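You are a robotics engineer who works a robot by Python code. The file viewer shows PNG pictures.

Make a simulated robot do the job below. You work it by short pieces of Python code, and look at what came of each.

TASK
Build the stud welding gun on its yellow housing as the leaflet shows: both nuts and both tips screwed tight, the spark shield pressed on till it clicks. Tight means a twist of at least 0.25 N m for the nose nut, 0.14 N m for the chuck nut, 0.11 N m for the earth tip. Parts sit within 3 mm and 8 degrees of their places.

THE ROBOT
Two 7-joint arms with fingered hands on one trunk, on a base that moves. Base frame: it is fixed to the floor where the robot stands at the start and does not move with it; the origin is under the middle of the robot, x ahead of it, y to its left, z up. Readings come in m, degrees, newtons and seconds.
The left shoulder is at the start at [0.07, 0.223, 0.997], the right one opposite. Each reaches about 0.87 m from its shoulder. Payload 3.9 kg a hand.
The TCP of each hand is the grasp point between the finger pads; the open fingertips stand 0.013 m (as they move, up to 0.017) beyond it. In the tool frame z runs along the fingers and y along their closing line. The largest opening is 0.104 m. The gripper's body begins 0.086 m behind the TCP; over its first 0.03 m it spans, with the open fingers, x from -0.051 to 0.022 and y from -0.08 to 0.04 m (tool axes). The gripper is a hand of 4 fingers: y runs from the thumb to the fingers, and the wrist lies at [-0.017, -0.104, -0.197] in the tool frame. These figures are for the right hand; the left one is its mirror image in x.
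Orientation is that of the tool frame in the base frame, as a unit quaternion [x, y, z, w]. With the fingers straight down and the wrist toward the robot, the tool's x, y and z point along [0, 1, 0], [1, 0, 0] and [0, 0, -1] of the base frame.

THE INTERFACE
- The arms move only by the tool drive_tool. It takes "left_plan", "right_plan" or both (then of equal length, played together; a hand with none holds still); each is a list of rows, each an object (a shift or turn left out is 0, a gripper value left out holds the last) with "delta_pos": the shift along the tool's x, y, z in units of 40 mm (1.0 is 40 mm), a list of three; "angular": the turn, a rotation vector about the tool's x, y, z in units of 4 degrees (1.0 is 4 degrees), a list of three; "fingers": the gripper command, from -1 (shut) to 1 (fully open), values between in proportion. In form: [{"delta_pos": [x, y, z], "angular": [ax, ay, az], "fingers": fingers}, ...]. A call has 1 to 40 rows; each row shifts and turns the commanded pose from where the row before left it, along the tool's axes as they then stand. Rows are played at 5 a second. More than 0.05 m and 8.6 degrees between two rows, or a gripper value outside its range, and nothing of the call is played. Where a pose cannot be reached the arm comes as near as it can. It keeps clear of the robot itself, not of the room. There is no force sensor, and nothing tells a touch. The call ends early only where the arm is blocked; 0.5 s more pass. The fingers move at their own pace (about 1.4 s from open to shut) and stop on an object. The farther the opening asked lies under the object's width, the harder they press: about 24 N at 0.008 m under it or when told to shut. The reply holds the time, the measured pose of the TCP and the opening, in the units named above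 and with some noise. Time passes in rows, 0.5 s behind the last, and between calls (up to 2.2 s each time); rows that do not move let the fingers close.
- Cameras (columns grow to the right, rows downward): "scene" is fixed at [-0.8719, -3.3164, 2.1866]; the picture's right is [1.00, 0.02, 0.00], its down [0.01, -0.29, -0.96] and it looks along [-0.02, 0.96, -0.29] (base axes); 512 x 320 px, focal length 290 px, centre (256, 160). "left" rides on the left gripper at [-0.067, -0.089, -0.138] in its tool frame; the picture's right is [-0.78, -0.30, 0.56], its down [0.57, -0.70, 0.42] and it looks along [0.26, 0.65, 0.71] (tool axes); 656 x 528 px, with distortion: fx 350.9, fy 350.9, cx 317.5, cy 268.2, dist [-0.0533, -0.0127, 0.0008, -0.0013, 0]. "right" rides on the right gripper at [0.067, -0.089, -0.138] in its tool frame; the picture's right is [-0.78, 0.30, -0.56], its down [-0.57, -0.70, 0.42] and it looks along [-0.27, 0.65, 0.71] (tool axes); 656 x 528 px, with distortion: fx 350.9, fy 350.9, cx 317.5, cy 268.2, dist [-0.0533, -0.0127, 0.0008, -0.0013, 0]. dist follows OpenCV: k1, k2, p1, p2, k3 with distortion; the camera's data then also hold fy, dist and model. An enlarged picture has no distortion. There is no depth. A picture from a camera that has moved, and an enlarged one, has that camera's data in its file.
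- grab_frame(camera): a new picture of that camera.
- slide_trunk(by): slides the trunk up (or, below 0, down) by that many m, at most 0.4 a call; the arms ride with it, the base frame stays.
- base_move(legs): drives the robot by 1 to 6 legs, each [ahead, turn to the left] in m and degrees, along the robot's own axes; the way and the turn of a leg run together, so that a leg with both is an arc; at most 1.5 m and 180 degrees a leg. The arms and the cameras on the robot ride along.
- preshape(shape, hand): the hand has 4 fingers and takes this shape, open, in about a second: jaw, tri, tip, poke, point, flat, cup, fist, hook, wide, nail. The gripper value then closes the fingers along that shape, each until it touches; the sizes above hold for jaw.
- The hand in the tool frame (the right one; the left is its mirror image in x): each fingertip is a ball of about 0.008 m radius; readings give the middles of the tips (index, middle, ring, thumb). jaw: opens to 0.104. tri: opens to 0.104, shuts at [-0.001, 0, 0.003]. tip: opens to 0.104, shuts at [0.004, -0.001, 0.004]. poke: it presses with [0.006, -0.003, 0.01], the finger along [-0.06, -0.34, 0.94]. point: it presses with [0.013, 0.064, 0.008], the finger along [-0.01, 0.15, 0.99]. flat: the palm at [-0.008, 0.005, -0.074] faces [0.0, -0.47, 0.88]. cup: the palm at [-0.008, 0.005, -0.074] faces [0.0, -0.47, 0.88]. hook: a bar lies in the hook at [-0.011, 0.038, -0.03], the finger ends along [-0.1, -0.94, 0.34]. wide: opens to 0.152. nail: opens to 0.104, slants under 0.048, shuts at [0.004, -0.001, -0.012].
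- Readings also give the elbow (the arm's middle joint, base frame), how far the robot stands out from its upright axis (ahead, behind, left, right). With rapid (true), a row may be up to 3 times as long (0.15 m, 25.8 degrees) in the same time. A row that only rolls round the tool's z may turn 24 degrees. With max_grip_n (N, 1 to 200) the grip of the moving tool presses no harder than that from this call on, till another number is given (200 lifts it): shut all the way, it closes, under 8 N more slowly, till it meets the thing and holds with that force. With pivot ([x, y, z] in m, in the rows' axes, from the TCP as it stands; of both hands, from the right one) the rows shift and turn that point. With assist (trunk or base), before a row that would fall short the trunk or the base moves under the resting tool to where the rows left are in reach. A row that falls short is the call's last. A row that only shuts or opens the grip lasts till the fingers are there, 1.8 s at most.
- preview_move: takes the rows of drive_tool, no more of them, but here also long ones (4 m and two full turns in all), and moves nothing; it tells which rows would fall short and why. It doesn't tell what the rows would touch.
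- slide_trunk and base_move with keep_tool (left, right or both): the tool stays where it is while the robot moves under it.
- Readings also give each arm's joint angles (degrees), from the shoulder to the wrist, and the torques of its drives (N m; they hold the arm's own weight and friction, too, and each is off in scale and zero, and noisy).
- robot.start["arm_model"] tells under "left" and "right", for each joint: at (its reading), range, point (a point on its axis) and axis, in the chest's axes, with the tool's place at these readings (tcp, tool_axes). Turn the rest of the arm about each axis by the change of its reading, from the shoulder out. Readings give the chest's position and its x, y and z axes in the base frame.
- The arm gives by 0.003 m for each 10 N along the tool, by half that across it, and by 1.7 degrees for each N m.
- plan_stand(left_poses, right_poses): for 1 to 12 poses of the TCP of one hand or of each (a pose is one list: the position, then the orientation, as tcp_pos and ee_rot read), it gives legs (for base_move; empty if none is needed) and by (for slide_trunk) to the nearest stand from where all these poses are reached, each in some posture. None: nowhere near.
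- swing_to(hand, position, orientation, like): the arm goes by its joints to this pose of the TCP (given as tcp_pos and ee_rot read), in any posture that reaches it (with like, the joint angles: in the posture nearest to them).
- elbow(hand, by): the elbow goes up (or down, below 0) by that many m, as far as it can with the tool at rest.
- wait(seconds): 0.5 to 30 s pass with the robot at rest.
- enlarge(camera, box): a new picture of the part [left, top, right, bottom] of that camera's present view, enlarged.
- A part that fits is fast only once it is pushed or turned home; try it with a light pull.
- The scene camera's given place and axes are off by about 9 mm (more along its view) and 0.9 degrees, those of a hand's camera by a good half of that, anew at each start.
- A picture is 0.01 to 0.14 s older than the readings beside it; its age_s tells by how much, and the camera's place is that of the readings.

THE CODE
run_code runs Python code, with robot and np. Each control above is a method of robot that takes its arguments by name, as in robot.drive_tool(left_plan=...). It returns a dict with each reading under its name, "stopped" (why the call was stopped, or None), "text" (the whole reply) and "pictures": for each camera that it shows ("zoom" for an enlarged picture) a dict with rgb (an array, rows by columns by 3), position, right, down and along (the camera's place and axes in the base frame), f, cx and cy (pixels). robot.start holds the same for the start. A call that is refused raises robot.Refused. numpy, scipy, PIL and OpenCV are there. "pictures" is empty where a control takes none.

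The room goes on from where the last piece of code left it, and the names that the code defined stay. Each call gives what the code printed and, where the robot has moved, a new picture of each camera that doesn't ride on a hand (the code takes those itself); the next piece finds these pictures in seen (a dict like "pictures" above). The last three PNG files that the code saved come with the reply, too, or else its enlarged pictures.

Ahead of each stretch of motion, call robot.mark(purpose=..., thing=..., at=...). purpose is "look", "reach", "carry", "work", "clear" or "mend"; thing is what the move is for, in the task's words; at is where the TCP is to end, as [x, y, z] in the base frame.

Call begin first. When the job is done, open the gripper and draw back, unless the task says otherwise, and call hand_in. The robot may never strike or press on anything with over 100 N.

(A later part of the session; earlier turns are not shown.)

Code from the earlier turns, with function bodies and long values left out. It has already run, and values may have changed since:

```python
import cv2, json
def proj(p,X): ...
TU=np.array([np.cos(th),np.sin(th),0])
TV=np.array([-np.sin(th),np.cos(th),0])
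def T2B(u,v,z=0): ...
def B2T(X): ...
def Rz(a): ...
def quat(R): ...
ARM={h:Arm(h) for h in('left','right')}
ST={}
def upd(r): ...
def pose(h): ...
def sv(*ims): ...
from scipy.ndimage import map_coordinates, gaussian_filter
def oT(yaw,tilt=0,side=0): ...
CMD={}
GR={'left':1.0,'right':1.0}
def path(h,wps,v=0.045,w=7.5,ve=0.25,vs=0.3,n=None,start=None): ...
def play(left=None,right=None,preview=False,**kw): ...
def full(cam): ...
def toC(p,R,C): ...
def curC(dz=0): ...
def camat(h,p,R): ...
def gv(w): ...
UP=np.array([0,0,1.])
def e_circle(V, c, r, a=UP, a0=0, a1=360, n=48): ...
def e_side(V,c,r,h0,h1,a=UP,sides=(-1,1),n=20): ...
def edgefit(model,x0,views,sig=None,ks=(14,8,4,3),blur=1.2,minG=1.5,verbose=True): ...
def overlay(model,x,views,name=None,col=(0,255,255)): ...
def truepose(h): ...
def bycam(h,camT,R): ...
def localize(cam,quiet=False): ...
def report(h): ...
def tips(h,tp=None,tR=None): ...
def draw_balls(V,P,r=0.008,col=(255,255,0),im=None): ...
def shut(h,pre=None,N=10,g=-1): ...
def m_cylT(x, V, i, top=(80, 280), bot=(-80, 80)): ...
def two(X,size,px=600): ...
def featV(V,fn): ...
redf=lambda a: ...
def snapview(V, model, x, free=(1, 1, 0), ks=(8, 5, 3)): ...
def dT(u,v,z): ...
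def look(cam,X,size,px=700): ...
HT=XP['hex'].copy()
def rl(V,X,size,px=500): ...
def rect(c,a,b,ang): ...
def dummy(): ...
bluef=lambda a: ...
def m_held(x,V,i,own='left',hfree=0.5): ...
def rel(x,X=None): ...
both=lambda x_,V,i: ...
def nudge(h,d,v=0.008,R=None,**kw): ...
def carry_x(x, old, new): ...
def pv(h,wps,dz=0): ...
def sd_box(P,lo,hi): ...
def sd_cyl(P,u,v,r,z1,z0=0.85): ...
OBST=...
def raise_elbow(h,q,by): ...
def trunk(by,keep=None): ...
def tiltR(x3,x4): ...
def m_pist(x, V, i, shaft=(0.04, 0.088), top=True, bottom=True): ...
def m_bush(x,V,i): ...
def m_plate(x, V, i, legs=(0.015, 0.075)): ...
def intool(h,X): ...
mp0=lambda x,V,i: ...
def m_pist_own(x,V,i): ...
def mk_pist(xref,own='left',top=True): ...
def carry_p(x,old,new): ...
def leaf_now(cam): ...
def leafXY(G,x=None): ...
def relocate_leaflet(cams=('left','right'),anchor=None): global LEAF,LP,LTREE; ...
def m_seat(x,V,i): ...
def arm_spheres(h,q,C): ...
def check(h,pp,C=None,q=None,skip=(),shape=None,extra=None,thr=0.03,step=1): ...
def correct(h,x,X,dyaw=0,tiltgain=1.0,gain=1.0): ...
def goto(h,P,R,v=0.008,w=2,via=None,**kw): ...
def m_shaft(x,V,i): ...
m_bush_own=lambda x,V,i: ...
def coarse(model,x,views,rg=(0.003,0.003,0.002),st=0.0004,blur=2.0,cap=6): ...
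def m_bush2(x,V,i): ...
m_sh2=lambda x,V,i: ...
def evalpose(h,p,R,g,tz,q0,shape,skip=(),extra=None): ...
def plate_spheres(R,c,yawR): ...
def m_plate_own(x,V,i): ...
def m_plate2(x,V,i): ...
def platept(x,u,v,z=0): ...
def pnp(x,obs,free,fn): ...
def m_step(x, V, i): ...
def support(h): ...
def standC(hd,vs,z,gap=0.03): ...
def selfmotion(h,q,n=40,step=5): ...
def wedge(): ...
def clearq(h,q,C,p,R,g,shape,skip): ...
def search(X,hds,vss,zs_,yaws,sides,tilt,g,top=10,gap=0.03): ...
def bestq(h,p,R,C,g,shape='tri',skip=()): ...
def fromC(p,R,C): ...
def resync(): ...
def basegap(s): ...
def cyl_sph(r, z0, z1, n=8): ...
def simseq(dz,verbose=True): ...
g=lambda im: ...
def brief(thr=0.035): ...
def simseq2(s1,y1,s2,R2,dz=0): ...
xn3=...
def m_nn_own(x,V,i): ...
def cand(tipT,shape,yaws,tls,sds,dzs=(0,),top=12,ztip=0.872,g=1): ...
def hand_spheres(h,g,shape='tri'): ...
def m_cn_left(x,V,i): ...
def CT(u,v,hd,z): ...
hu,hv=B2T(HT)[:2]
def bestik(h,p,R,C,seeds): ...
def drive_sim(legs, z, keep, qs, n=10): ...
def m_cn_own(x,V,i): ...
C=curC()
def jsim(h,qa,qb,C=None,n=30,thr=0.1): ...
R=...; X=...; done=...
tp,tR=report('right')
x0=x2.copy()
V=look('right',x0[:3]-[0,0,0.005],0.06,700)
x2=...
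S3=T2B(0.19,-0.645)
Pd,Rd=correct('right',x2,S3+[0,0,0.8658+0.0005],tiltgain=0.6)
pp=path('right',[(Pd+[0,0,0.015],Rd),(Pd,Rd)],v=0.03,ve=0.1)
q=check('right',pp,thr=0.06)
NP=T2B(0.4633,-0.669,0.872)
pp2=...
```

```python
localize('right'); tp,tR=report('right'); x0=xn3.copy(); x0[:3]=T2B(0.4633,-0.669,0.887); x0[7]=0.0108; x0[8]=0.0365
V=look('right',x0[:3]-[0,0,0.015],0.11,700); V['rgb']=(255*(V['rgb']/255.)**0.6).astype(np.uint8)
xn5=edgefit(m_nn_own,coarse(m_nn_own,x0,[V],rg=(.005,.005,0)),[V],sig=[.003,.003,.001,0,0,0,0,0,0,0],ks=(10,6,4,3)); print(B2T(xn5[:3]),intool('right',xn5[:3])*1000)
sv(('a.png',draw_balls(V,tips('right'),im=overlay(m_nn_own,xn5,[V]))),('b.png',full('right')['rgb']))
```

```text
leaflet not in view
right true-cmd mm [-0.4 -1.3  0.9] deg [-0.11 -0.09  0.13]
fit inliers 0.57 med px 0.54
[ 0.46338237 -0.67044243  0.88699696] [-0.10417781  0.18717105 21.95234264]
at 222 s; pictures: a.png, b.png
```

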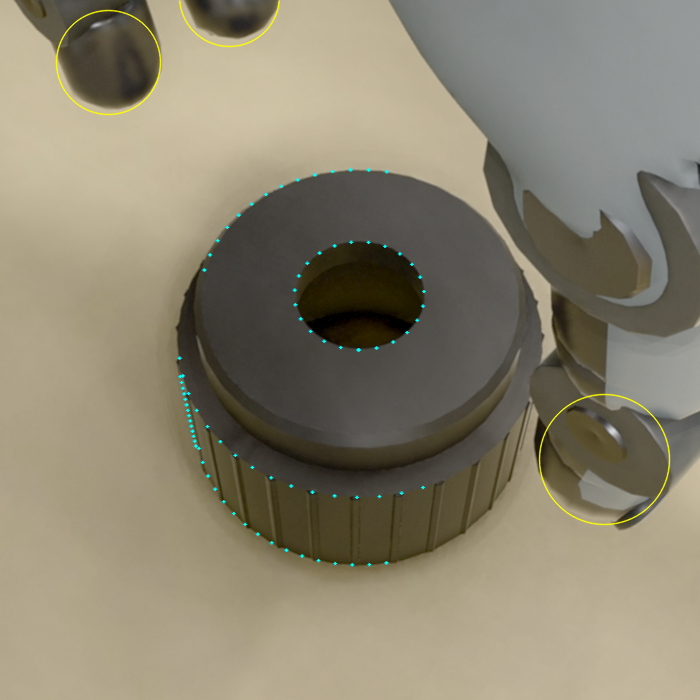

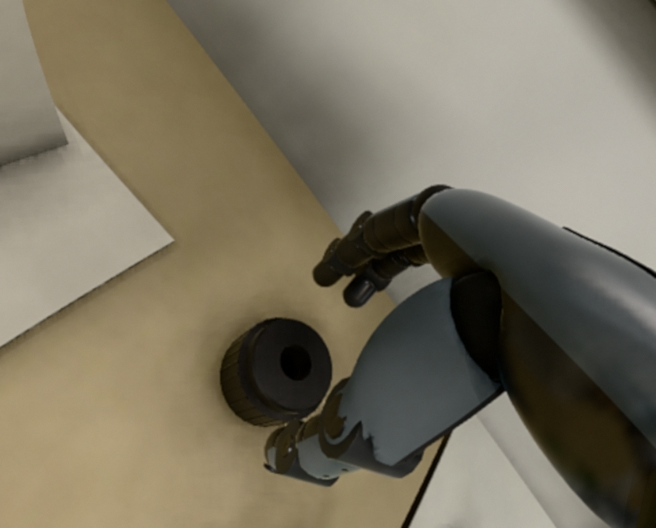

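```python
R=CMD['right'][1]; P=CMD['right'][0]+R@np.array([-0.0001,0.0002,0.022+0.013])
robot.mark(purpose='reach',thing='nose nut',at=P.tolist())
shut('right',path('right',[(P,R,gv(0.07))],v=0.015,ve=0.2),N=14)
pp1=path('right',[(P+dT(-2,0,25),R),(P+dT(-50,0,60),R)],v=0.035); q=check('right',pp1,skip=('nose',),thr=0.04)
dz=0.13; C1=curC(dz)
OBSL=bycam('left',(0.075,-0.12,1.10),oT(-62,36)); print(B2T(OBSL[0]))
ppl=path('left',[OBSL+(gv(0.06),)],start=(CMD['left'][0]+[0,0,dz],CMD['left'][1])); check('left',ppl,C1,thr=0.08)
nutS=cyl_sph(0.028,-0.013,0.0235)
pp2=path('right',[(T2B(0.26,-0.62,1.09),oT(25)),(T2B(hu,hv-0.03,1.095),oT(25)),(T2B(hu,hv,1.066),oT(25))],start=(pp1[-1][0]+[0,0,dz],R)); q=check('right',pp2,C1,q,skip=('nose',),extra=nutS,thr=0.06)
for z in(1.0,0.9885):
  for yaw in(-45,-35,-25,0,30,50,60,70):
    qq=check('right',path('right',[(T2B(hu,hv,z),oT(yaw),gv(0.066))],start=pp2[-1][:2]),C1,q,skip=('nose','thread','bush2','shaft'),thr=None); print(z,yaw,brief(0.03),qq.round())
Vp=camat('left',*OBSL); print(proj(Vp,[T2B(hu,hv,z) for z in(0.96,1.03,1.09)]))
```

```text
right t 224.4 T [ 0.4622 -0.6694  0.8721] err mm [-1.4 -0.2 -0.9] deg [-0.07 -0.09  0.13] open 0.0491 q [55.0, 31.7, -51.3, 44.8, 69.6, -41.1, -9.9] elb [ 0.03 -0.73  1.16]
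tips [[10.4, 32.3, 3.7], [-11.1, 31.1, 4.3], [-30.3, -6.2, -55.0], [0.2, -33.6, 3.4]]
right 5 rows; ik True jmargin 45 q [ 46.  48. -49.  77.  61. -48.   9.] elb [-0.01 -0.81  1.17] {'table': (19, 0, 'hand0')}
[ 0.20638006 -0.22288527  1.04097762]
left 11 rows; ik True jmargin 8 q [ -0.  63. -35.  94. -25.  37.  65.] elb [-0.18  0.06  1.26] {'leaflet': (71, 10, 'hand8')}
right 13 rows; ik True jmargin 10 q [ 30.  36. -67. 126.  11. -78.  58.] elb [-0.07 -0.78  1.21] {'leaflet': (52, 1, 'hand2'), 'thread': (55, 12, 'part'), 'shaft': (16, 12, 'part'), 'bush2': (47, 12, 'part'), 'legL': (32, 12, 'part'), 'legR': (20, 9, 'part')}
1.0 -45 ({'legL': (22, 'hand13'), 'legR': (0, 'hand10'), 'plate': (22, 'hand4')}, True, 3) [  22.    6.  -66.   96.  -13. -112.  108.]
1.0 -35 ({'legL': (30, 'hand14'), 'legR': (1, 'hand10'), 'plate': (22, 'hand4')}, True, 8) [  22.   10.  -68.  100.  -12. -107.  102.]
1.0 -25 ({'legR': (6, 'hand10'), 'plate': (22, 'hand4')}, True, 13) [  23.   15.  -70.  104.  -11. -102.   95.]
1.0 0 ({'legR': (16, 'hand9'), 'plate': (24, 'hand11')}, True, 19) [ 24.  26. -71. 112.  -6. -86.  79.]
1.0 30 ({'legL': (28, 'hand3'), 'legR': (21, 'hand8'), 'plate': (22, 'hand0')}, True, 20) [ 28.  37. -71. 117.   7. -65.  55.]
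1.0 50 ({'legL': (12, 'hand2'), 'legR': (22, 'hand12'), 'plate': (22, 'hand0')}, True, 19) [ 33.  42. -73. 118.  23. -53.  35.]
1.0 60 ({'legL': (4, 'hand2'), 'legR': (14, 'hand12'), 'plate': (22, 'hand0')}, True, 19) [ 37.  44. -74. 118.  33. -48.  24.]
1.0 70 ({'legL': (-4, 'hand2'), 'legR': (6, 'hand12'), 'plate': (22, 'hand0')}, True, 18) [ 42.  46. -76. 116.  45. -44.  11.]
0.9885 -45 ({'housing': (21, 'hand11'), 'legL': (19, 'hand14'), 'legR': (0, 'hand10'), 'plate': (10, 'hand4')}, True, 4) [  21.    6.  -67.   94.  -14. -111.  109.]
0.9885 -35 ({'housing': (21, 'hand4'), 'legL': (25, 'hand14'), 'legR': (1, 'hand10'), 'plate': (10, 'hand4')}, True, 9) [  22.   10.  -69.   99.  -13. -106.  102.]
0.9885 -25 ({'housing': (21, 'hand4'), 'legR': (6, 'hand10'), 'plate': (10, 'hand4')}, True, 15) [  22.   15.  -70.  103.  -12. -100.   96.]
0.9885 0 ({'housing': (23, 'hand11'), 'legR': (16, 'hand9'), 'plate': (13, 'hand11')}, True, 19) [ 23.  25. -72. 111.  -7. -84.  79.]
0.9885 30 ({'housing': (21, 'hand0'), 'legL': (26, 'hand3'), 'legR': (20, 'hand8'), 'plate': (10, 'hand0')}, True, 20) [ 27.  36. -72. 116.   6. -63.  55.]
0.9885 50 ({'housing': (21, 'hand11'), 'legL': (12, 'hand2'), 'legR': (22, 'hand12'), 'plate': (10, 'hand0')}, True, 19) [ 33.  42. -73. 116.  22. -51.  35.]
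0.9885 60 ({'housing': (21, 'hand4'), 'legL': (4, 'hand2'), 'legR': (14, 'hand12'), 'plate': (10, 'hand0')}, True, 19) [ 37.  44. -75. 116.  32. -46.  24.]
0.9885 70 ({'housing': (21, 'hand4'), 'legL': (-4, 'hand2'), 'legR': (6, 'hand12'), 'plate': (10, 'hand0')}, True, 19) [ 42.  45. -77. 115.  44. -42.  11.]
[[529.67383851 242.40775285]
 [481.89624673 169.13754134]
 [435.20946433 100.34601067]]
at 224 s; pictures: scene
```

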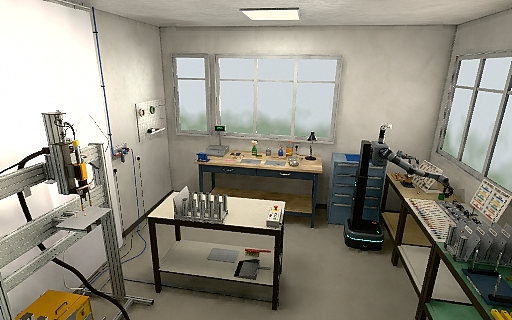

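```python
OBST.pop('nose',None)
robot.mark(purpose='carry',thing='nose nut',at=T2B(hu,hv,0.995).tolist())
play(right=pp1); trunk(dz)
pp2=path('right',[(T2B(0.26,-0.62,1.092),oT(26)),(T2B(hu+0.005,hv-0.045,1.097),oT(30)),(T2B(hu,hv,1.085),oT(32)),(T2B(hu,hv,1.066),oT(32))],ve=0.12); check('right',pp2,extra=nutS,thr=0.04)
ppl=path('left',[OBSL+(gv(0.06),)],n=len(pp2)); check('left',ppl,thr=0.08)
r=play(left=ppl,right=pp2,preview=True)
if 'fall short' not in r['text']: play(left=ppl,right=pp2)
```

```text
right t 225.8 T [ 0.4131 -0.67    0.9321] err mm [-0.6 -0.9 -0.9] deg [-0.16 -0.02 -0.03] open 0.0464 q [46.9, 48.7, -50.6, 77.1, 61.4, -47.3, 8.9] elb [-0.01 -0.81  1.17]
left t 228.0 [ 1.6 -0.2 -0.4] [4.5, 73.1, -33.7, 136.3, -7.1, -56.4, 81.0] [-0.16  0.08  1.31]
right t 228.0 [ 0.3 -1.6 -1.2] [47.1, 48.6, -50.7, 76.8, 61.8, -47.2, 8.6] [-0.01 -0.82  1.3 ]
chest [0.5296, 0.0387, 1.4118]
right 13 rows; ik True jmargin 9 q [ 32.  39. -67. 126.  15. -72.  52.] elb [-0.06 -0.79  1.22] {'shaft': (16, 12, 'part'), 'legL': (30, 12, 'part'), 'legR': (20, 9, 'part')}
left 13 rows; ik True jmargin 8 q [ -1.  62. -34.  94. -25.  37.  65.] elb [-0.18  0.06  1.26] {'leaflet': (71, 12, 'hand8')}
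13 every row is in reach
left fingertips at the last pose, as now bent (base frame): [[1.049, 0.112, 1.06], [1.069, 0.119, 1.06], [1.089, 0.128, 1.062], [1.038, 0.175, 1.015]]
right fingertips at the last pose, as now bent (base frame): [[0.98, 0.007, 1.062], [0.988, -0.013, 1.062], [0.964, -0.044, 1.131], [0.924, -0.027, 1.063]]
left t 231.7 T [ 0.2051 -0.2255  1.0409] err mm [-1.7 -2.4 -0.1] deg [-0.04  0.07 -0.14] open 0.0612 q [0.1, 63.1, -35.5, 94.4, -23.9, 36.9, 64.6] elb [-0.18  0.06  1.27]
right t 231.7 T [ 0.141  -0.3957  1.0646] err mm [-0.9  0.1 -1.4] deg [-0.29  0.19  0.  ] open 0.0463 q [31.2, 38.9, -67.2, 126.4, 14.9, -72.5, 51.9] elb [-0.07 -0.79  1.22]
at 232 s; pictures: scene
```

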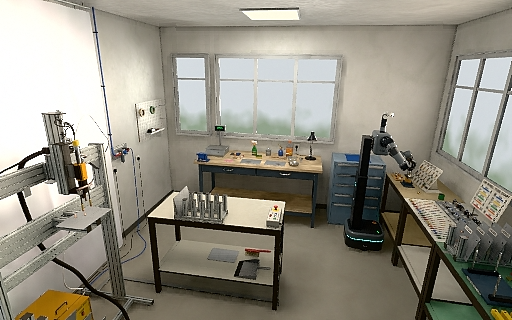

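```python
gam=lambda V,g_=0.6:dict(V,rgb=(255*(V['rgb']/255.)**g_).astype(np.uint8))
Vs=two(T2B(hu,hv,1.03),0.15,750); tp,tR=report('right'); report('left')
x0=xn5.copy(); x0[:3]=tp+tR@np.array([0,0.0005,-0.013])
def m_nn(x,V,i):
    if V['cam']=='right': return m_nn_own(x,V,i)
    a=tiltR(x[3],x[4])[:,2]; c=x[:3]
    return [e_circle(V,c-a*x[8],x[6]-0.0004,a,-80,80,30),e_circle(V,c-a*x[7],x[6]-0.0004,a,-40,40,14)]+e_side(V,c,x[6],-x[8]+0.001,-x[8]+0.009,a,n=10)
Vg=[gam(V) for V in Vs]
xn6=edgefit(m_nn,coarse(m_nn,x0,Vg,rg=(.003,.003,.002)),Vg,sig=[.003,.003,.002,.05,.05,0,0,0,0,0],ks=(8,5,3)); rel(xn6); print(intool('right',xn6[:3])*1000)
sv(('a.png',overlay(m_nn,xn6,Vg)))
```

```text
loc l231.7 109 rms 0.50 [ 0.79 -0.1  -1.03] [-0.004  0.065  0.12 ]
loc r231.7 95 rms 0.60 [-0.84  0.33 -0.73] [-0.022  0.027 -0.006]
right true-cmd mm [-2.7 -1.5 -1.3] deg [-0.14  0.13  0.03]
left true-cmd mm [ 1.4 -1.8  1.2] deg [-0.02  0.08  0.01]
fit inliers 0.56 med px 0.40
part-target T mm [-2.2 -0.4 90.8] tilt [0.8 0.5]
[  1.08208753   0.94988571 -14.09824899]
at 232 s; pictures: a.png
```

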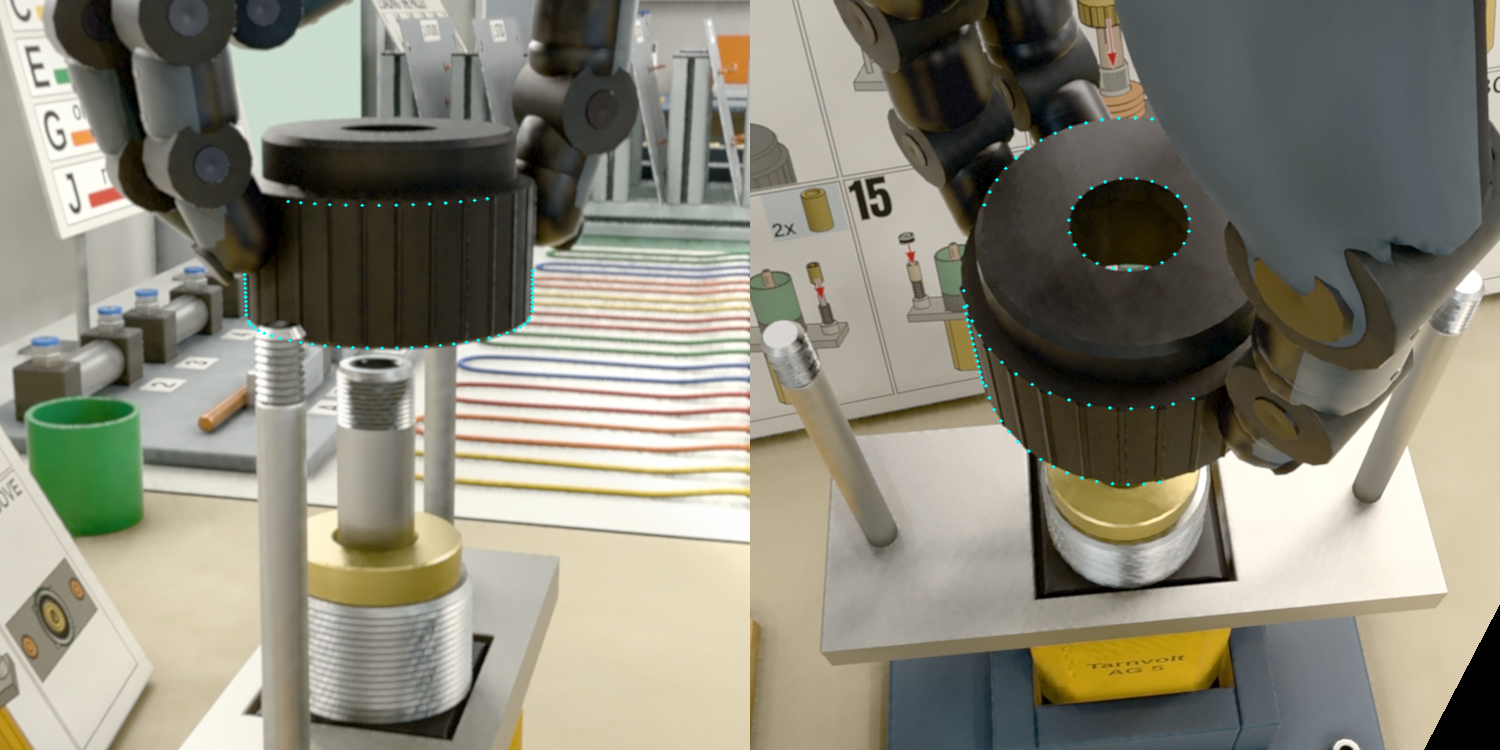

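```python
def m_asm(x,V,i):
    # x: axis point at the thread top (3), shaft r, thread r, flange r, flange h, shaft h, shaft offset u,v
    c=x[:3]; s=c+x[8]*TU+x[9]*TV
    if V['cam']=='left':
        return e_side(V,s,x[3],0.012,0.028,n=14)+e_side(V,c,x[4],-0.018,-0.003,sides=(1,),n=12)+[e_circle(V,c+UP*x[6],x[5],UP,-10,130,14),e_circle(V,s+UP*x[7],0.0048,UP,0,360,14)]
    return e_side(V,c,x[4],-0.016,-0.003,n=10)+[e_circle(V,c+UP*x[6],x[5],UP,-70,70,20),e_circle(V,c,x[5],UP,-60,60,16)]
xa0=np.r_[HT,0.00795,0.020,0.0178,0.008,0.044,0,0]
xa=edgefit(m_asm,xa0,Vs,sig=[.002,.002,.001,.0003,.0005,.0005,.001,.001,.0005,.0005],ks=(8,5,3)); rel(xa); print(xa[3:]*1000)
sv(('a.png',overlay(m_asm,xa,Vs)))
```

```text
fit inliers 0.70 med px 0.30
part-target T mm [-0.3  0.  -2.6] tilt [0.5 1.1]
[7.89031031e+00 1.99820570e+01 1.77816839e+01 9.91194789e+00
 4.70078135e+01 8.54630643e-02 1.22486721e-02]
at 232 s; pictures: a.png
```

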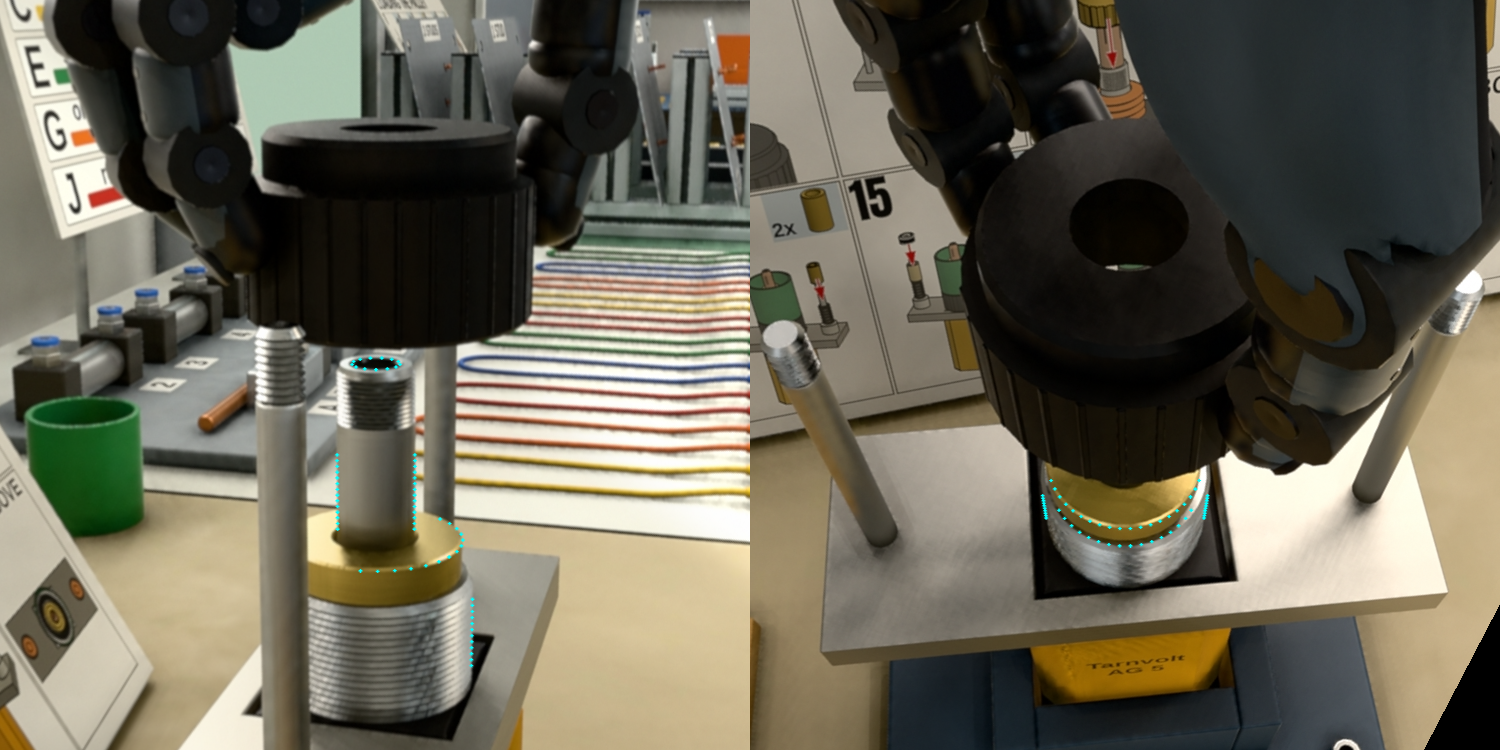

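```python
AX=HT+dT(-0.2,0,0); AX[2]=0
old=truepose('right'); P,R=correct('right',xn6,AX+[0,0,1.0425],dyaw=18,tiltgain=0.7)
Pm,Rm=correct('right',xn6,AX+[0,0,1.068],dyaw=6,tiltgain=0.7)
pp=path('right',[(Pm,Rm),(P,R)],v=0.012,w=5,ve=0.25,vs=0.5); check('right',pp,thr=0.03); play(right=pp)
```

```text
right 6 rows; ik True jmargin 18 q [ 34.  44. -70. 122.  25. -56.  35.] elb [-0.06 -0.8   1.24] {'thread': (28, 5, 'hand11'), 'shaft': (-1, 4, 'hand11'), 'bush2': (20, 5, 'hand11'), 'legL': (18, 5, 'hand1'), 'legR': (26, 5, 'hand12')}
right t 233.3 T [ 0.1438 -0.3971  1.0287] err mm [-1.  -1.8 -1. ] deg [ 0.04 -0.13 -0.18] open 0.0462 q [33.5, 43.6, -69.6, 122.0, 24.9, -55.7, 34.5] elb [-0.06 -0.81  1.23]
at 233 s; pictures: scene
```

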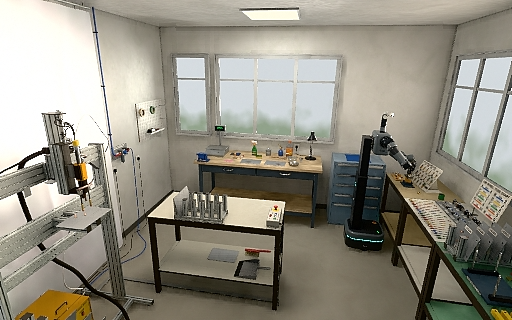

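```python
def meas_nn(xprev,old,size=0.13,zc=1.02):
    global Vs,Vg
    Vs=two(T2B(hu,hv,zc),size,750); new=report('right'); Vg=[gam(V) for V in Vs]; x0=carry_x(xprev,old,new)
    x=edgefit(m_nn,coarse(m_nn,x0,Vg,rg=(.002,.002,.002)),Vg,sig=[.003,.003,.002,.05,.05,0,0,0,0,0],ks=(8,5,3)); rel(x,AX); print('in tool',intool('right',x[:3])*1000)
    sv(('a.png',overlay(m_nn,x,Vg))); return x,new
xn7,old=meas_nn(xn6,old)
```

```text
loc l233.3 108 rms 0.52 [ 0.78 -0.15 -1.08] [-0.006  0.045  0.124]
loc r233.3 99 rms 0.66 [-1.14 -0.2  -0.62] [-0.038  0.067 -0.017]
right true-cmd mm [-1.7 -2.5  0.1] deg [ 0.1  -0.21 -0.02]
fit inliers 0.60 med px 0.51
part-target T mm [ 1.1000e+00 -1.0000e+00  1.0441e+03] tilt [-0.1 -0.1]
in tool [  1.09684933   0.87592642 -14.30002655]
at 233 s; pictures: a.png
```

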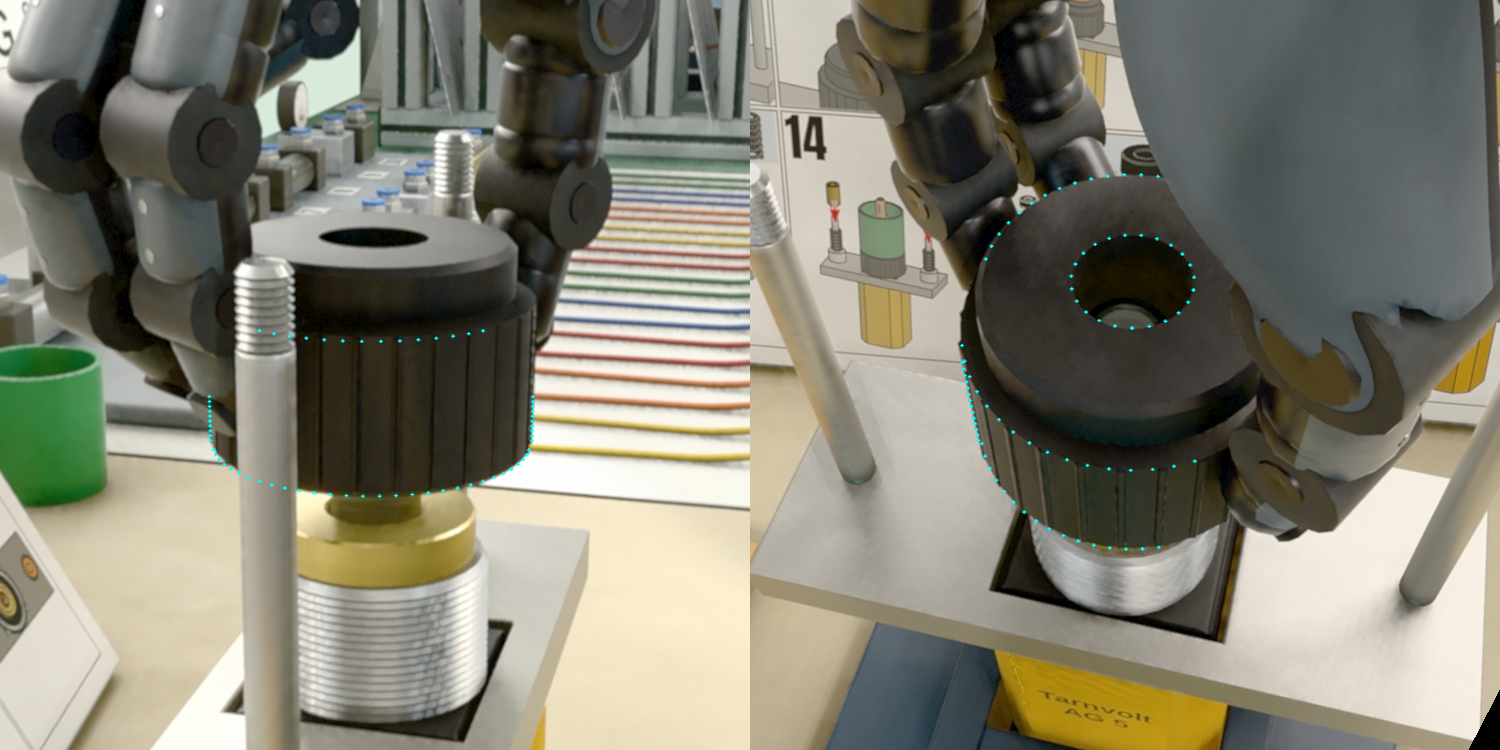

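```python
Pa,R=correct('right',xn7,AX+[0,0,1.0425],tiltgain=0.5); Pb,_=correct('right',xn7,AX+[0,0,1.0262],tiltgain=0.5)
goto('right',Pb,R,v=0.006,via=[(Pa,R)])
```

```text
right t 234.8 T [ 0.1428 -0.3962  1.0117] err mm [-0.9 -2.  -0.1] deg [ 0.06 -0.16 -0.18] open 0.0462 q [32.2, 42.6, -70.6, 119.6, 23.1, -53.8, 34.3] elb [-0.07 -0.8   1.23]
at 235 s; pictures: scene
```

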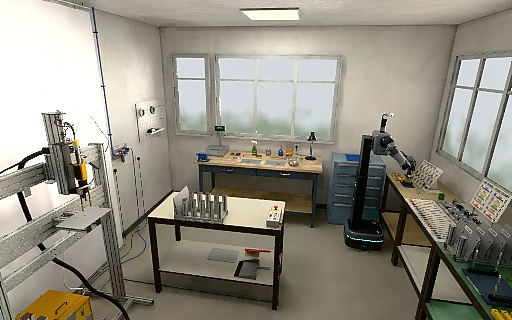

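```python
xn8,old=meas_nn(xn7,old,zc=1.005)
```

```text
loc l234.8 110 rms 0.48 [ 0.87 -0.08 -1.07] [-0.003  0.07   0.118]
loc r234.8 79 rms 0.58 [-0.68  0.68 -0.25] [0.041 0.105 0.048]
right true-cmd mm [-1.3 -2.7 -0.1] deg [ 0.15 -0.25 -0.08]
fit inliers 0.57 med px 0.38
part-target T mm [ 5.0000e-01 -0.0000e+00  1.0261e+03] tilt [-0.  -0.1]
in tool [  1.0475479    0.96727736 -14.35042636]
at 235 s; pictures: a.png
```

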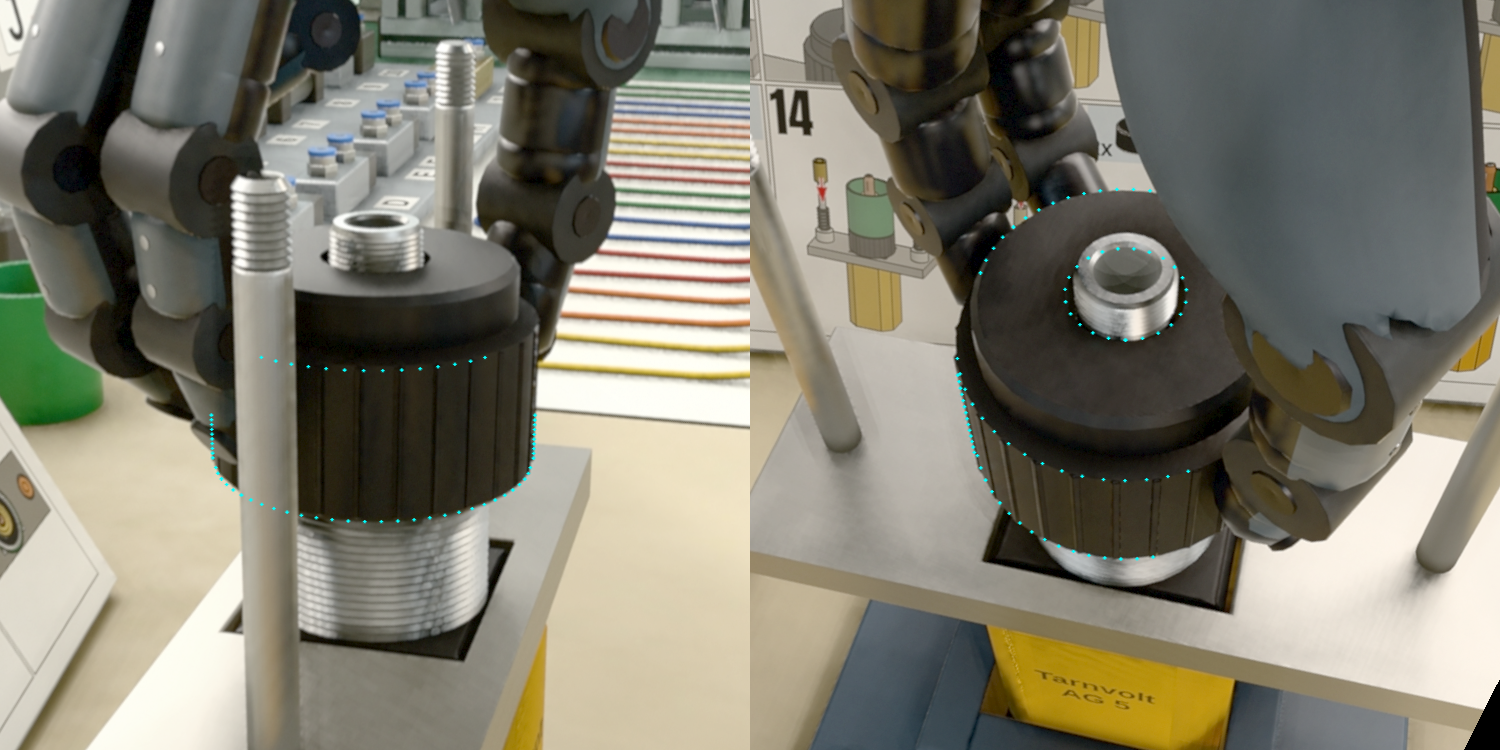

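```python
def fz(h,t0):
    # force on the tool from the change of joint torques (rough)
    q=np.array(ST[h+'_joint angles']); C=curC(); p,R,Ps,As=ARM[h].fk(q); J=np.cross(As,p-Ps); dt=np.array(ST[h+'_joint torques'])-t0
    F=-np.linalg.lstsq(J,dt,rcond=None)[0]; F=C[1]@F; return np.array([F@TU,F@TV,F[2]]).round(1)
t0=np.array(ST['right_joint torques']); print(t0)
nudge('right',dT(-0.4,0,-6),v=0.004); print(fz('right',t0),ST['right_joint torques'])
```

```text
[11.15  2.59  8.71  7.87 -1.02  0.56 -0.07]
right t 235.5 T [ 0.1432 -0.396   1.0056] err mm [-0.1 -1.8 -0.2] deg [ 0.15  0.05 -0.03] open 0.0461 q [31.8, 42.1, -70.9, 118.6, 22.5, -53.1, 34.2] elb [-0.07 -0.8   1.23]
[ 0.8 -0.5 -0.9] [11.15, 1.93, 8.72, 8.53, -1.25, 0.59, -0.04]
at 236 s; pictures: scene
```

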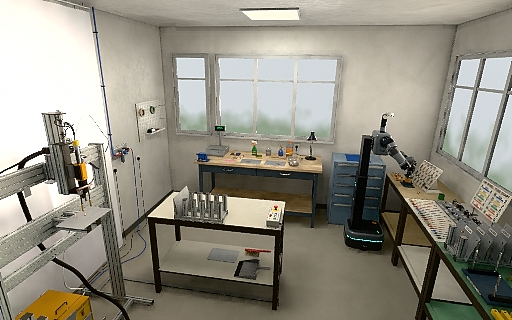

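```python
xn9,old=meas_nn(xn8,old,zc=1.0)
```

```text
loc l235.5 113 rms 0.53 [ 0.86 -0.12 -1.07] [-0.011  0.069  0.107]
loc r235.5 85 rms 0.56 [-1.17 -0.93 -0.33] [-0.007  0.011 -0.067]
right true-cmd mm [-0.7 -2.3 -0.6] deg [ 0.13 -0.18 -0.07]
fit inliers 0.53 med px 0.35
part-target T mm [5.0000e-01 3.0000e-01 1.0196e+03] tilt [0.2 0.1]
in tool [  1.09099106   0.84552065 -14.30683729]
at 236 s; pictures: a.png
```

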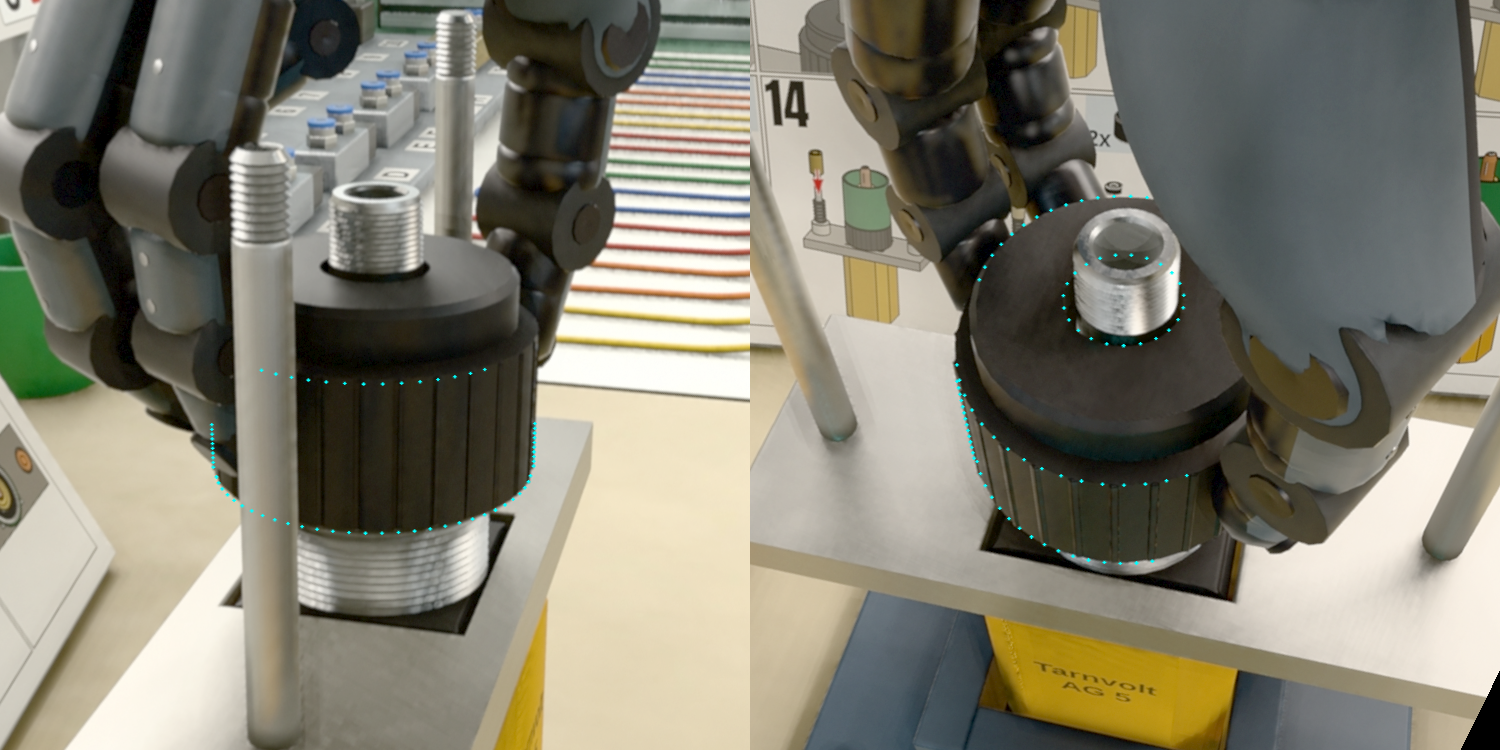

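```python
t0=np.array(ST['right_joint torques'])
for d in(8,3.5,3,3):
    nudge('right',dT(-0.2 if d==8 else 0,0,-d),v=0.004); F=fz('right',t0); print(F)
    if F[2]>3: break
```

```text
right t 236.5 T [ 0.144  -0.3961  0.998 ] err mm [ 0.9 -2.2  0.2] deg [ 0.16 -0.21 -0.03] open 0.0461 q [31.3, 41.7, -71.2, 117.4, 21.8, -52.2, 34.0] elb [-0.07 -0.8   1.22]
[-1.6 -1.9  2.2]
right t 237.2 T [ 0.1428 -0.3955  0.9935] err mm [-0.2 -1.4 -0.8] deg [ 0.06 -0.16 -0.03] open 0.0461 q [31.0, 41.4, -71.4, 116.9, 21.4, -51.9, 33.9] elb [-0.07 -0.8   1.22]
[ 1.1  1.2 -1.9]
right t 237.7 T [ 0.1432 -0.3956  0.9923] err mm [ 0.2 -1.5  1. ] deg [ 0.21 -0.1  -0.03] open 0.0462 q [30.9, 41.4, -71.5, 116.6, 21.3, -51.6, 33.9] elb [-0.07 -0.8   1.22]
[-1.  -1.7  1.1]
right t 238.2 T [ 0.1431 -0.395   0.9913] err mm [ 0.1 -0.9  3. ] deg [ 0.27 -0.26 -0.03] open 0.0463 q [30.8, 41.2, -71.5, 116.4, 21.1, -51.4, 33.9] elb [-0.07 -0.8   1.22]
[-2.5 -3.8  7.8]
at 238 s; pictures: scene
```

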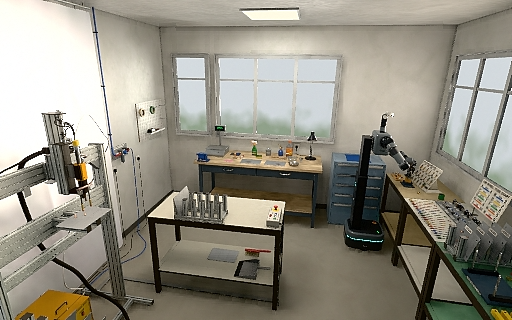

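```python
xn10,old=meas_nn(xn9,old,zc=0.99)
```

```text
loc l238.2 148 rms 0.47 [ 0.68 -0.08  0.54] [0.019 0.003 0.057]
loc r238.2 86 rms 0.67 [ 0.63 -0.29 -0.43] [ 0.027 -0.047 -0.025]
right true-cmd mm [-0.6 -2.4  3.1] deg [ 0.18 -0.3  -0.09]
fit inliers 0.50 med px 0.37
part-target T mm [ 3.0000e-01 -0.0000e+00  1.0065e+03] tilt [0.7 0.3]
in tool [  0.97861676   0.58601819 -15.0689339 ]
at 238 s; pictures: a.png
```

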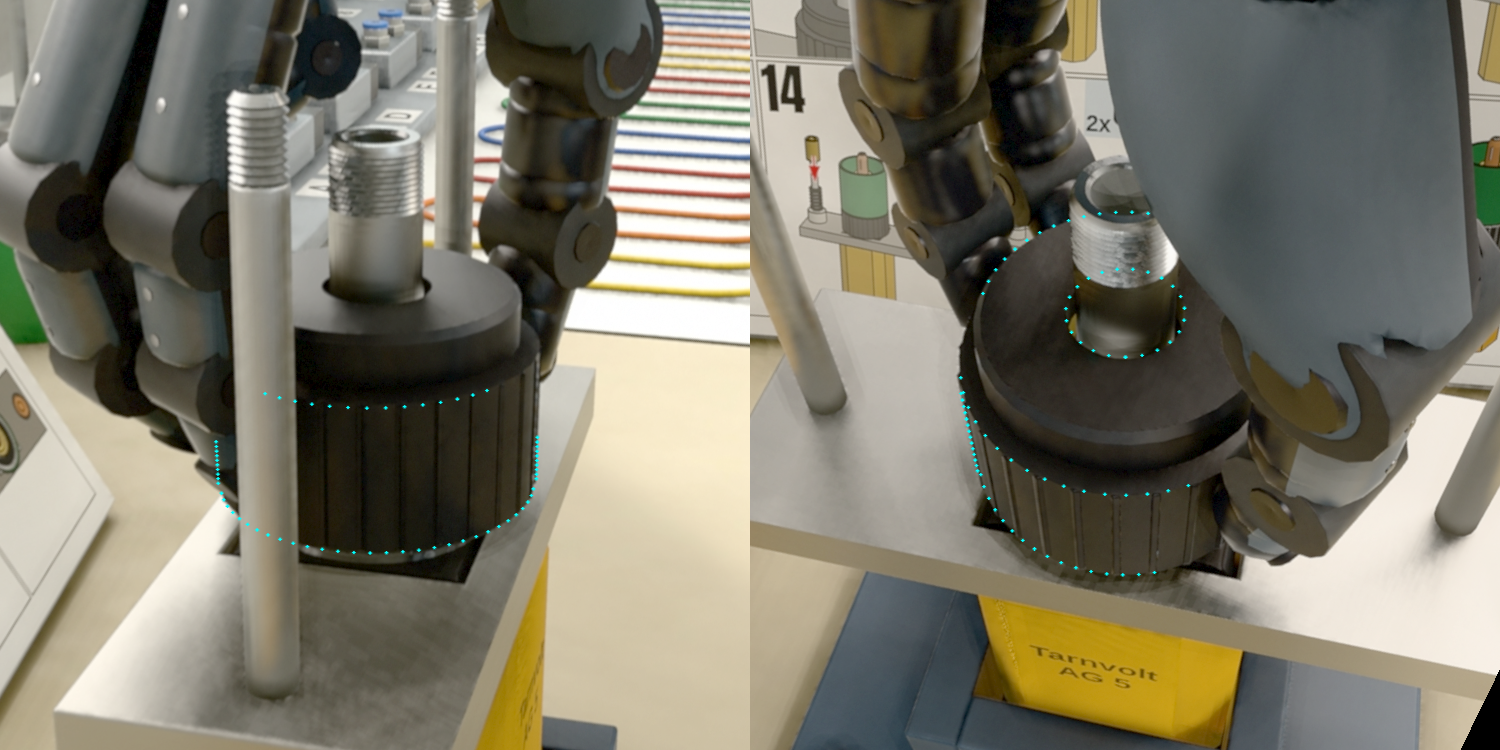

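```python
def yawT(R): y=R[:,1]; return np.degrees(np.arctan2(y@TV,y@TU))
def turn_about(h,axis,ang,dz=0,w=8,start=None,g=None):
    p,R=CMD[h] if start is None else start; n=int(np.ceil(abs(ang)/w))+1; s=np.r_[0.5,np.ones(n-2),0.5]; s=np.cumsum(s)/s.sum(); a=np.array([axis[0],axis[1],p[2]])
    return [(a+Rz(ang*t)@(p-a)+[0,0,dz*t],Rz(ang*t)@R,GR[h] if g is None else g) for t in s]
def unwrap(V,c,r,z0,z1,a0=-50,a1=50,res=0.25):
    # picture of the cylinder's side against the angle (T frame, degrees from the side facing the camera)
    e=V['position']-c; b=np.arctan2(e@TV,e@TU); A=b+np.radians(np.arange(a0,a1,res)); Z=np.linspace(z1,z0,24)
    P=c[None,None]*[1,1,0]+r*(np.cos(A)[None,:,None]*TU+np.sin(A)[None,:,None]*TV)+Z[:,None,None]*UP
    m=proj(V,P.reshape(-1,3)).reshape(len(Z),len(A),2).astype(np.float32); return cv2.remap(V['rgb'],m[...,0],m[...,1],cv2.INTER_LINEAR),np.degrees(A)
def ribs(V,x,r,z0,z1,a0,a1,N=None):
    im,A=unwrap(V,x[:3],r,x[2]+z0,x[2]+z1,a0,a1); s=im.astype(float).mean((0,2)); s=s-gaussian_filter(s,16); s*=np.hanning(len(s))**0.5
    Ns=np.arange(12,48) if N is None else [N]; c=[(s*np.exp(-1j*n*np.radians(A))).sum() for n in Ns]; k=int(np.argmax(np.abs(c)))
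    return int(Ns[k]),round((-np.degrees(np.angle(c[k]))/Ns[k])%(360/Ns[k]),2),round(abs(c[k])/len(s),2)
print(ribs(Vg[0],xn10,0.028,-0.034,-0.014,-15,55),yawT(CMD['right'][1]))
NH=[(ST['time'],xn10.copy(),Vg[0])]
robot.mark(purpose='work',thing='nose nut',at=T2B(hu,hv,0.988).tolist())
axc=CMD['right'][0]+CMD['right'][1]@np.array([0.001,0.0007,0])
pp=turn_about('right',axc,-66,dz=0.0006); check('right',pp,skip=('thread','bush2','shaft'),thr=0.02); play(right=pp); print(fz('right',t0),ST['right_joint torques'])
```

```text
(29, np.float64(6.85), np.float64(1.28)) 49.999785122590616
right 10 rows; ik True jmargin 22 q [ 16.  14. -66. 104. -18. -93.  84.] elb [-0.13 -0.68  1.14] {'legL': (15, 0, 'hand2'), 'legR': (14, 9, 'hand9'), 'plate': (10, 0, 'hand11')}
right t 240.5 T [ 0.141  -0.3964  0.9906] err mm [-1.  -2.6  1.7] deg [ 0.21 -0.26  0.25] open 0.0463 q [15.8, 15.0, -66.4, 104.9, -17.6, -92.8, 83.7] elb [-0.13 -0.68  1.14]
[ 7.1 -8.7  3.8] [7.27, -3.96, 4.6, 8.37, -0.63, 0.63, 0.07]
at 240 s; pictures: scene
```

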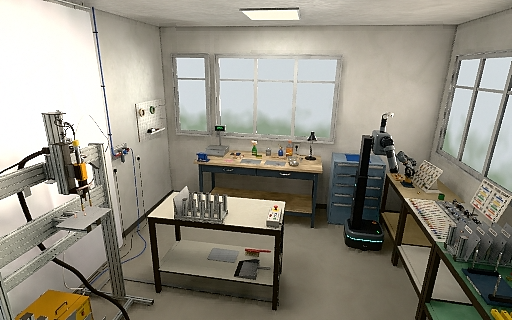

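```python
def m_nnL(x,V,i):
    a=tiltR(x[3],x[4])[:,2]; c=x[:3]
    return [e_circle(V,c-a*x[8],x[6]-0.0004,a,-15,60,24),e_circle(V,c-a*x[7],x[6]-0.0004,a,-15,50,14),e_circle(V,c,x[9],a,50,310,20)]
def nn_state(xp,show=True):
    localize('left',quiet=True); V=gam(look('left',T2B(hu,hv,0.99),0.10,800))
    x=edgefit(m_nnL,xp,[V],sig=[.0003,.0003,.003,0,0,0,0,0,0,0],ks=(10,5,3),verbose=False); rb=ribs(V,x,0.028,-0.034,-0.014,-15,55,N=NRIB)
    print('t',ST['time'],'top z',round(x[2]*1000,2),(B2T(x[:3])-B2T(AX))[:2].round(4),'ribs',rb,'yaw',round(yawT(pose('right')[1]),1)); NH.append((ST['time'],x,V))
    if show: sv(('a.png',overlay(m_nnL,x,[V])))
    return x
NRIB=None
xk=xn10.copy(); xk[3:5]=0; xk=nn_state(xk); localize('right'); report('right')
```

```text
t 240.5 top z 1006.38 [0.0002 0.0001] ribs (29, np.float64(6.28), np.float64(1.15)) yaw -15.8
loc r240.5 166 rms 0.54 [ 2.05  0.47 -0.41] [0.119 0.114 0.04 ]
right true-cmd mm [-0.7 -2.6  2.3] deg [ 0.13 -0.27  0.51]
at 240 s; pictures: a.png
```

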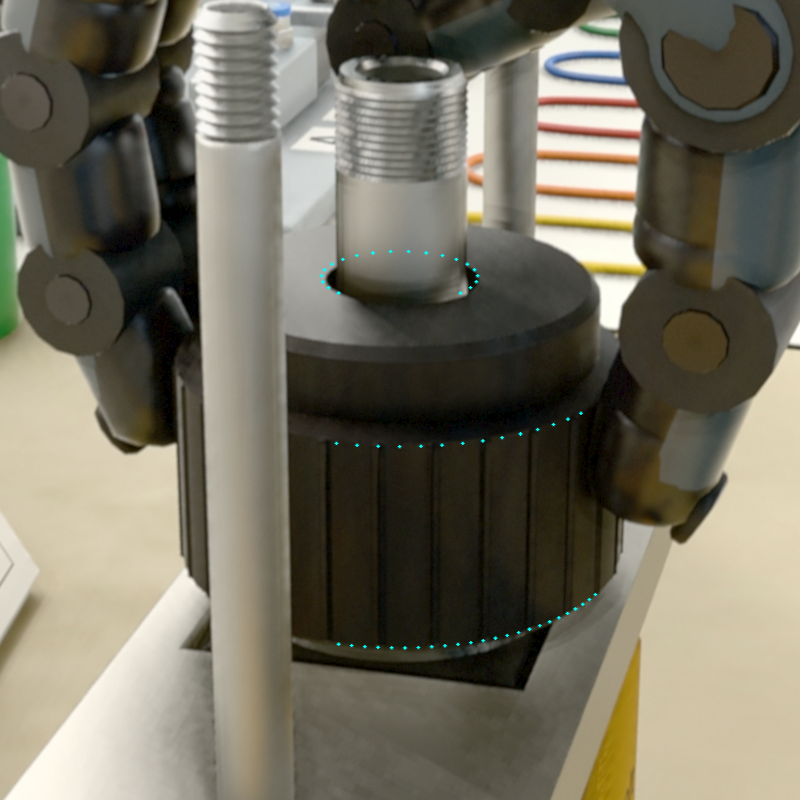

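```python
NRIB=29
Va=gam(rl(NH[0][2],T2B(hu,hv,0.99),0.10,800)); xa_=edgefit(m_nnL,xk,[Va],sig=[.0003,.0003,.003,0,0,0,0,0,0,0],ks=(10,5,3)); print(xa_[2],xk[2],ribs(Va,xa_,0.028,-0.034,-0.014,-15,55,N=29))
V1=gam(rl(Vs[1],T2B(hu,hv,0.99),0.09,700),0.5); V2=gam(look('right',T2B(hu,hv,0.99),0.09,700),0.5)
print(ribs(V1,xa_,0.028,-0.032,-0.014,-50,5,N=29),ribs(V2,xk,0.028,-0.032,-0.014,-50,5,N=29))
sv(('a.png',np.hstack([V1['rgb'],V2['rgb']])),('b.png',np.hstack([Va['rgb'],NH[-1][2]['rgb']])))
```

```text
fit inliers 0.34 med px 0.30
1.0063353273109485 1.0063784952887327 (29, np.float64(7.03), np.float64(1.27))
(29, np.float64(9.37), np.float64(0.85)) (29, np.float64(7.73), np.float64(1.53))
at 240 s; pictures: a.png, b.png
```

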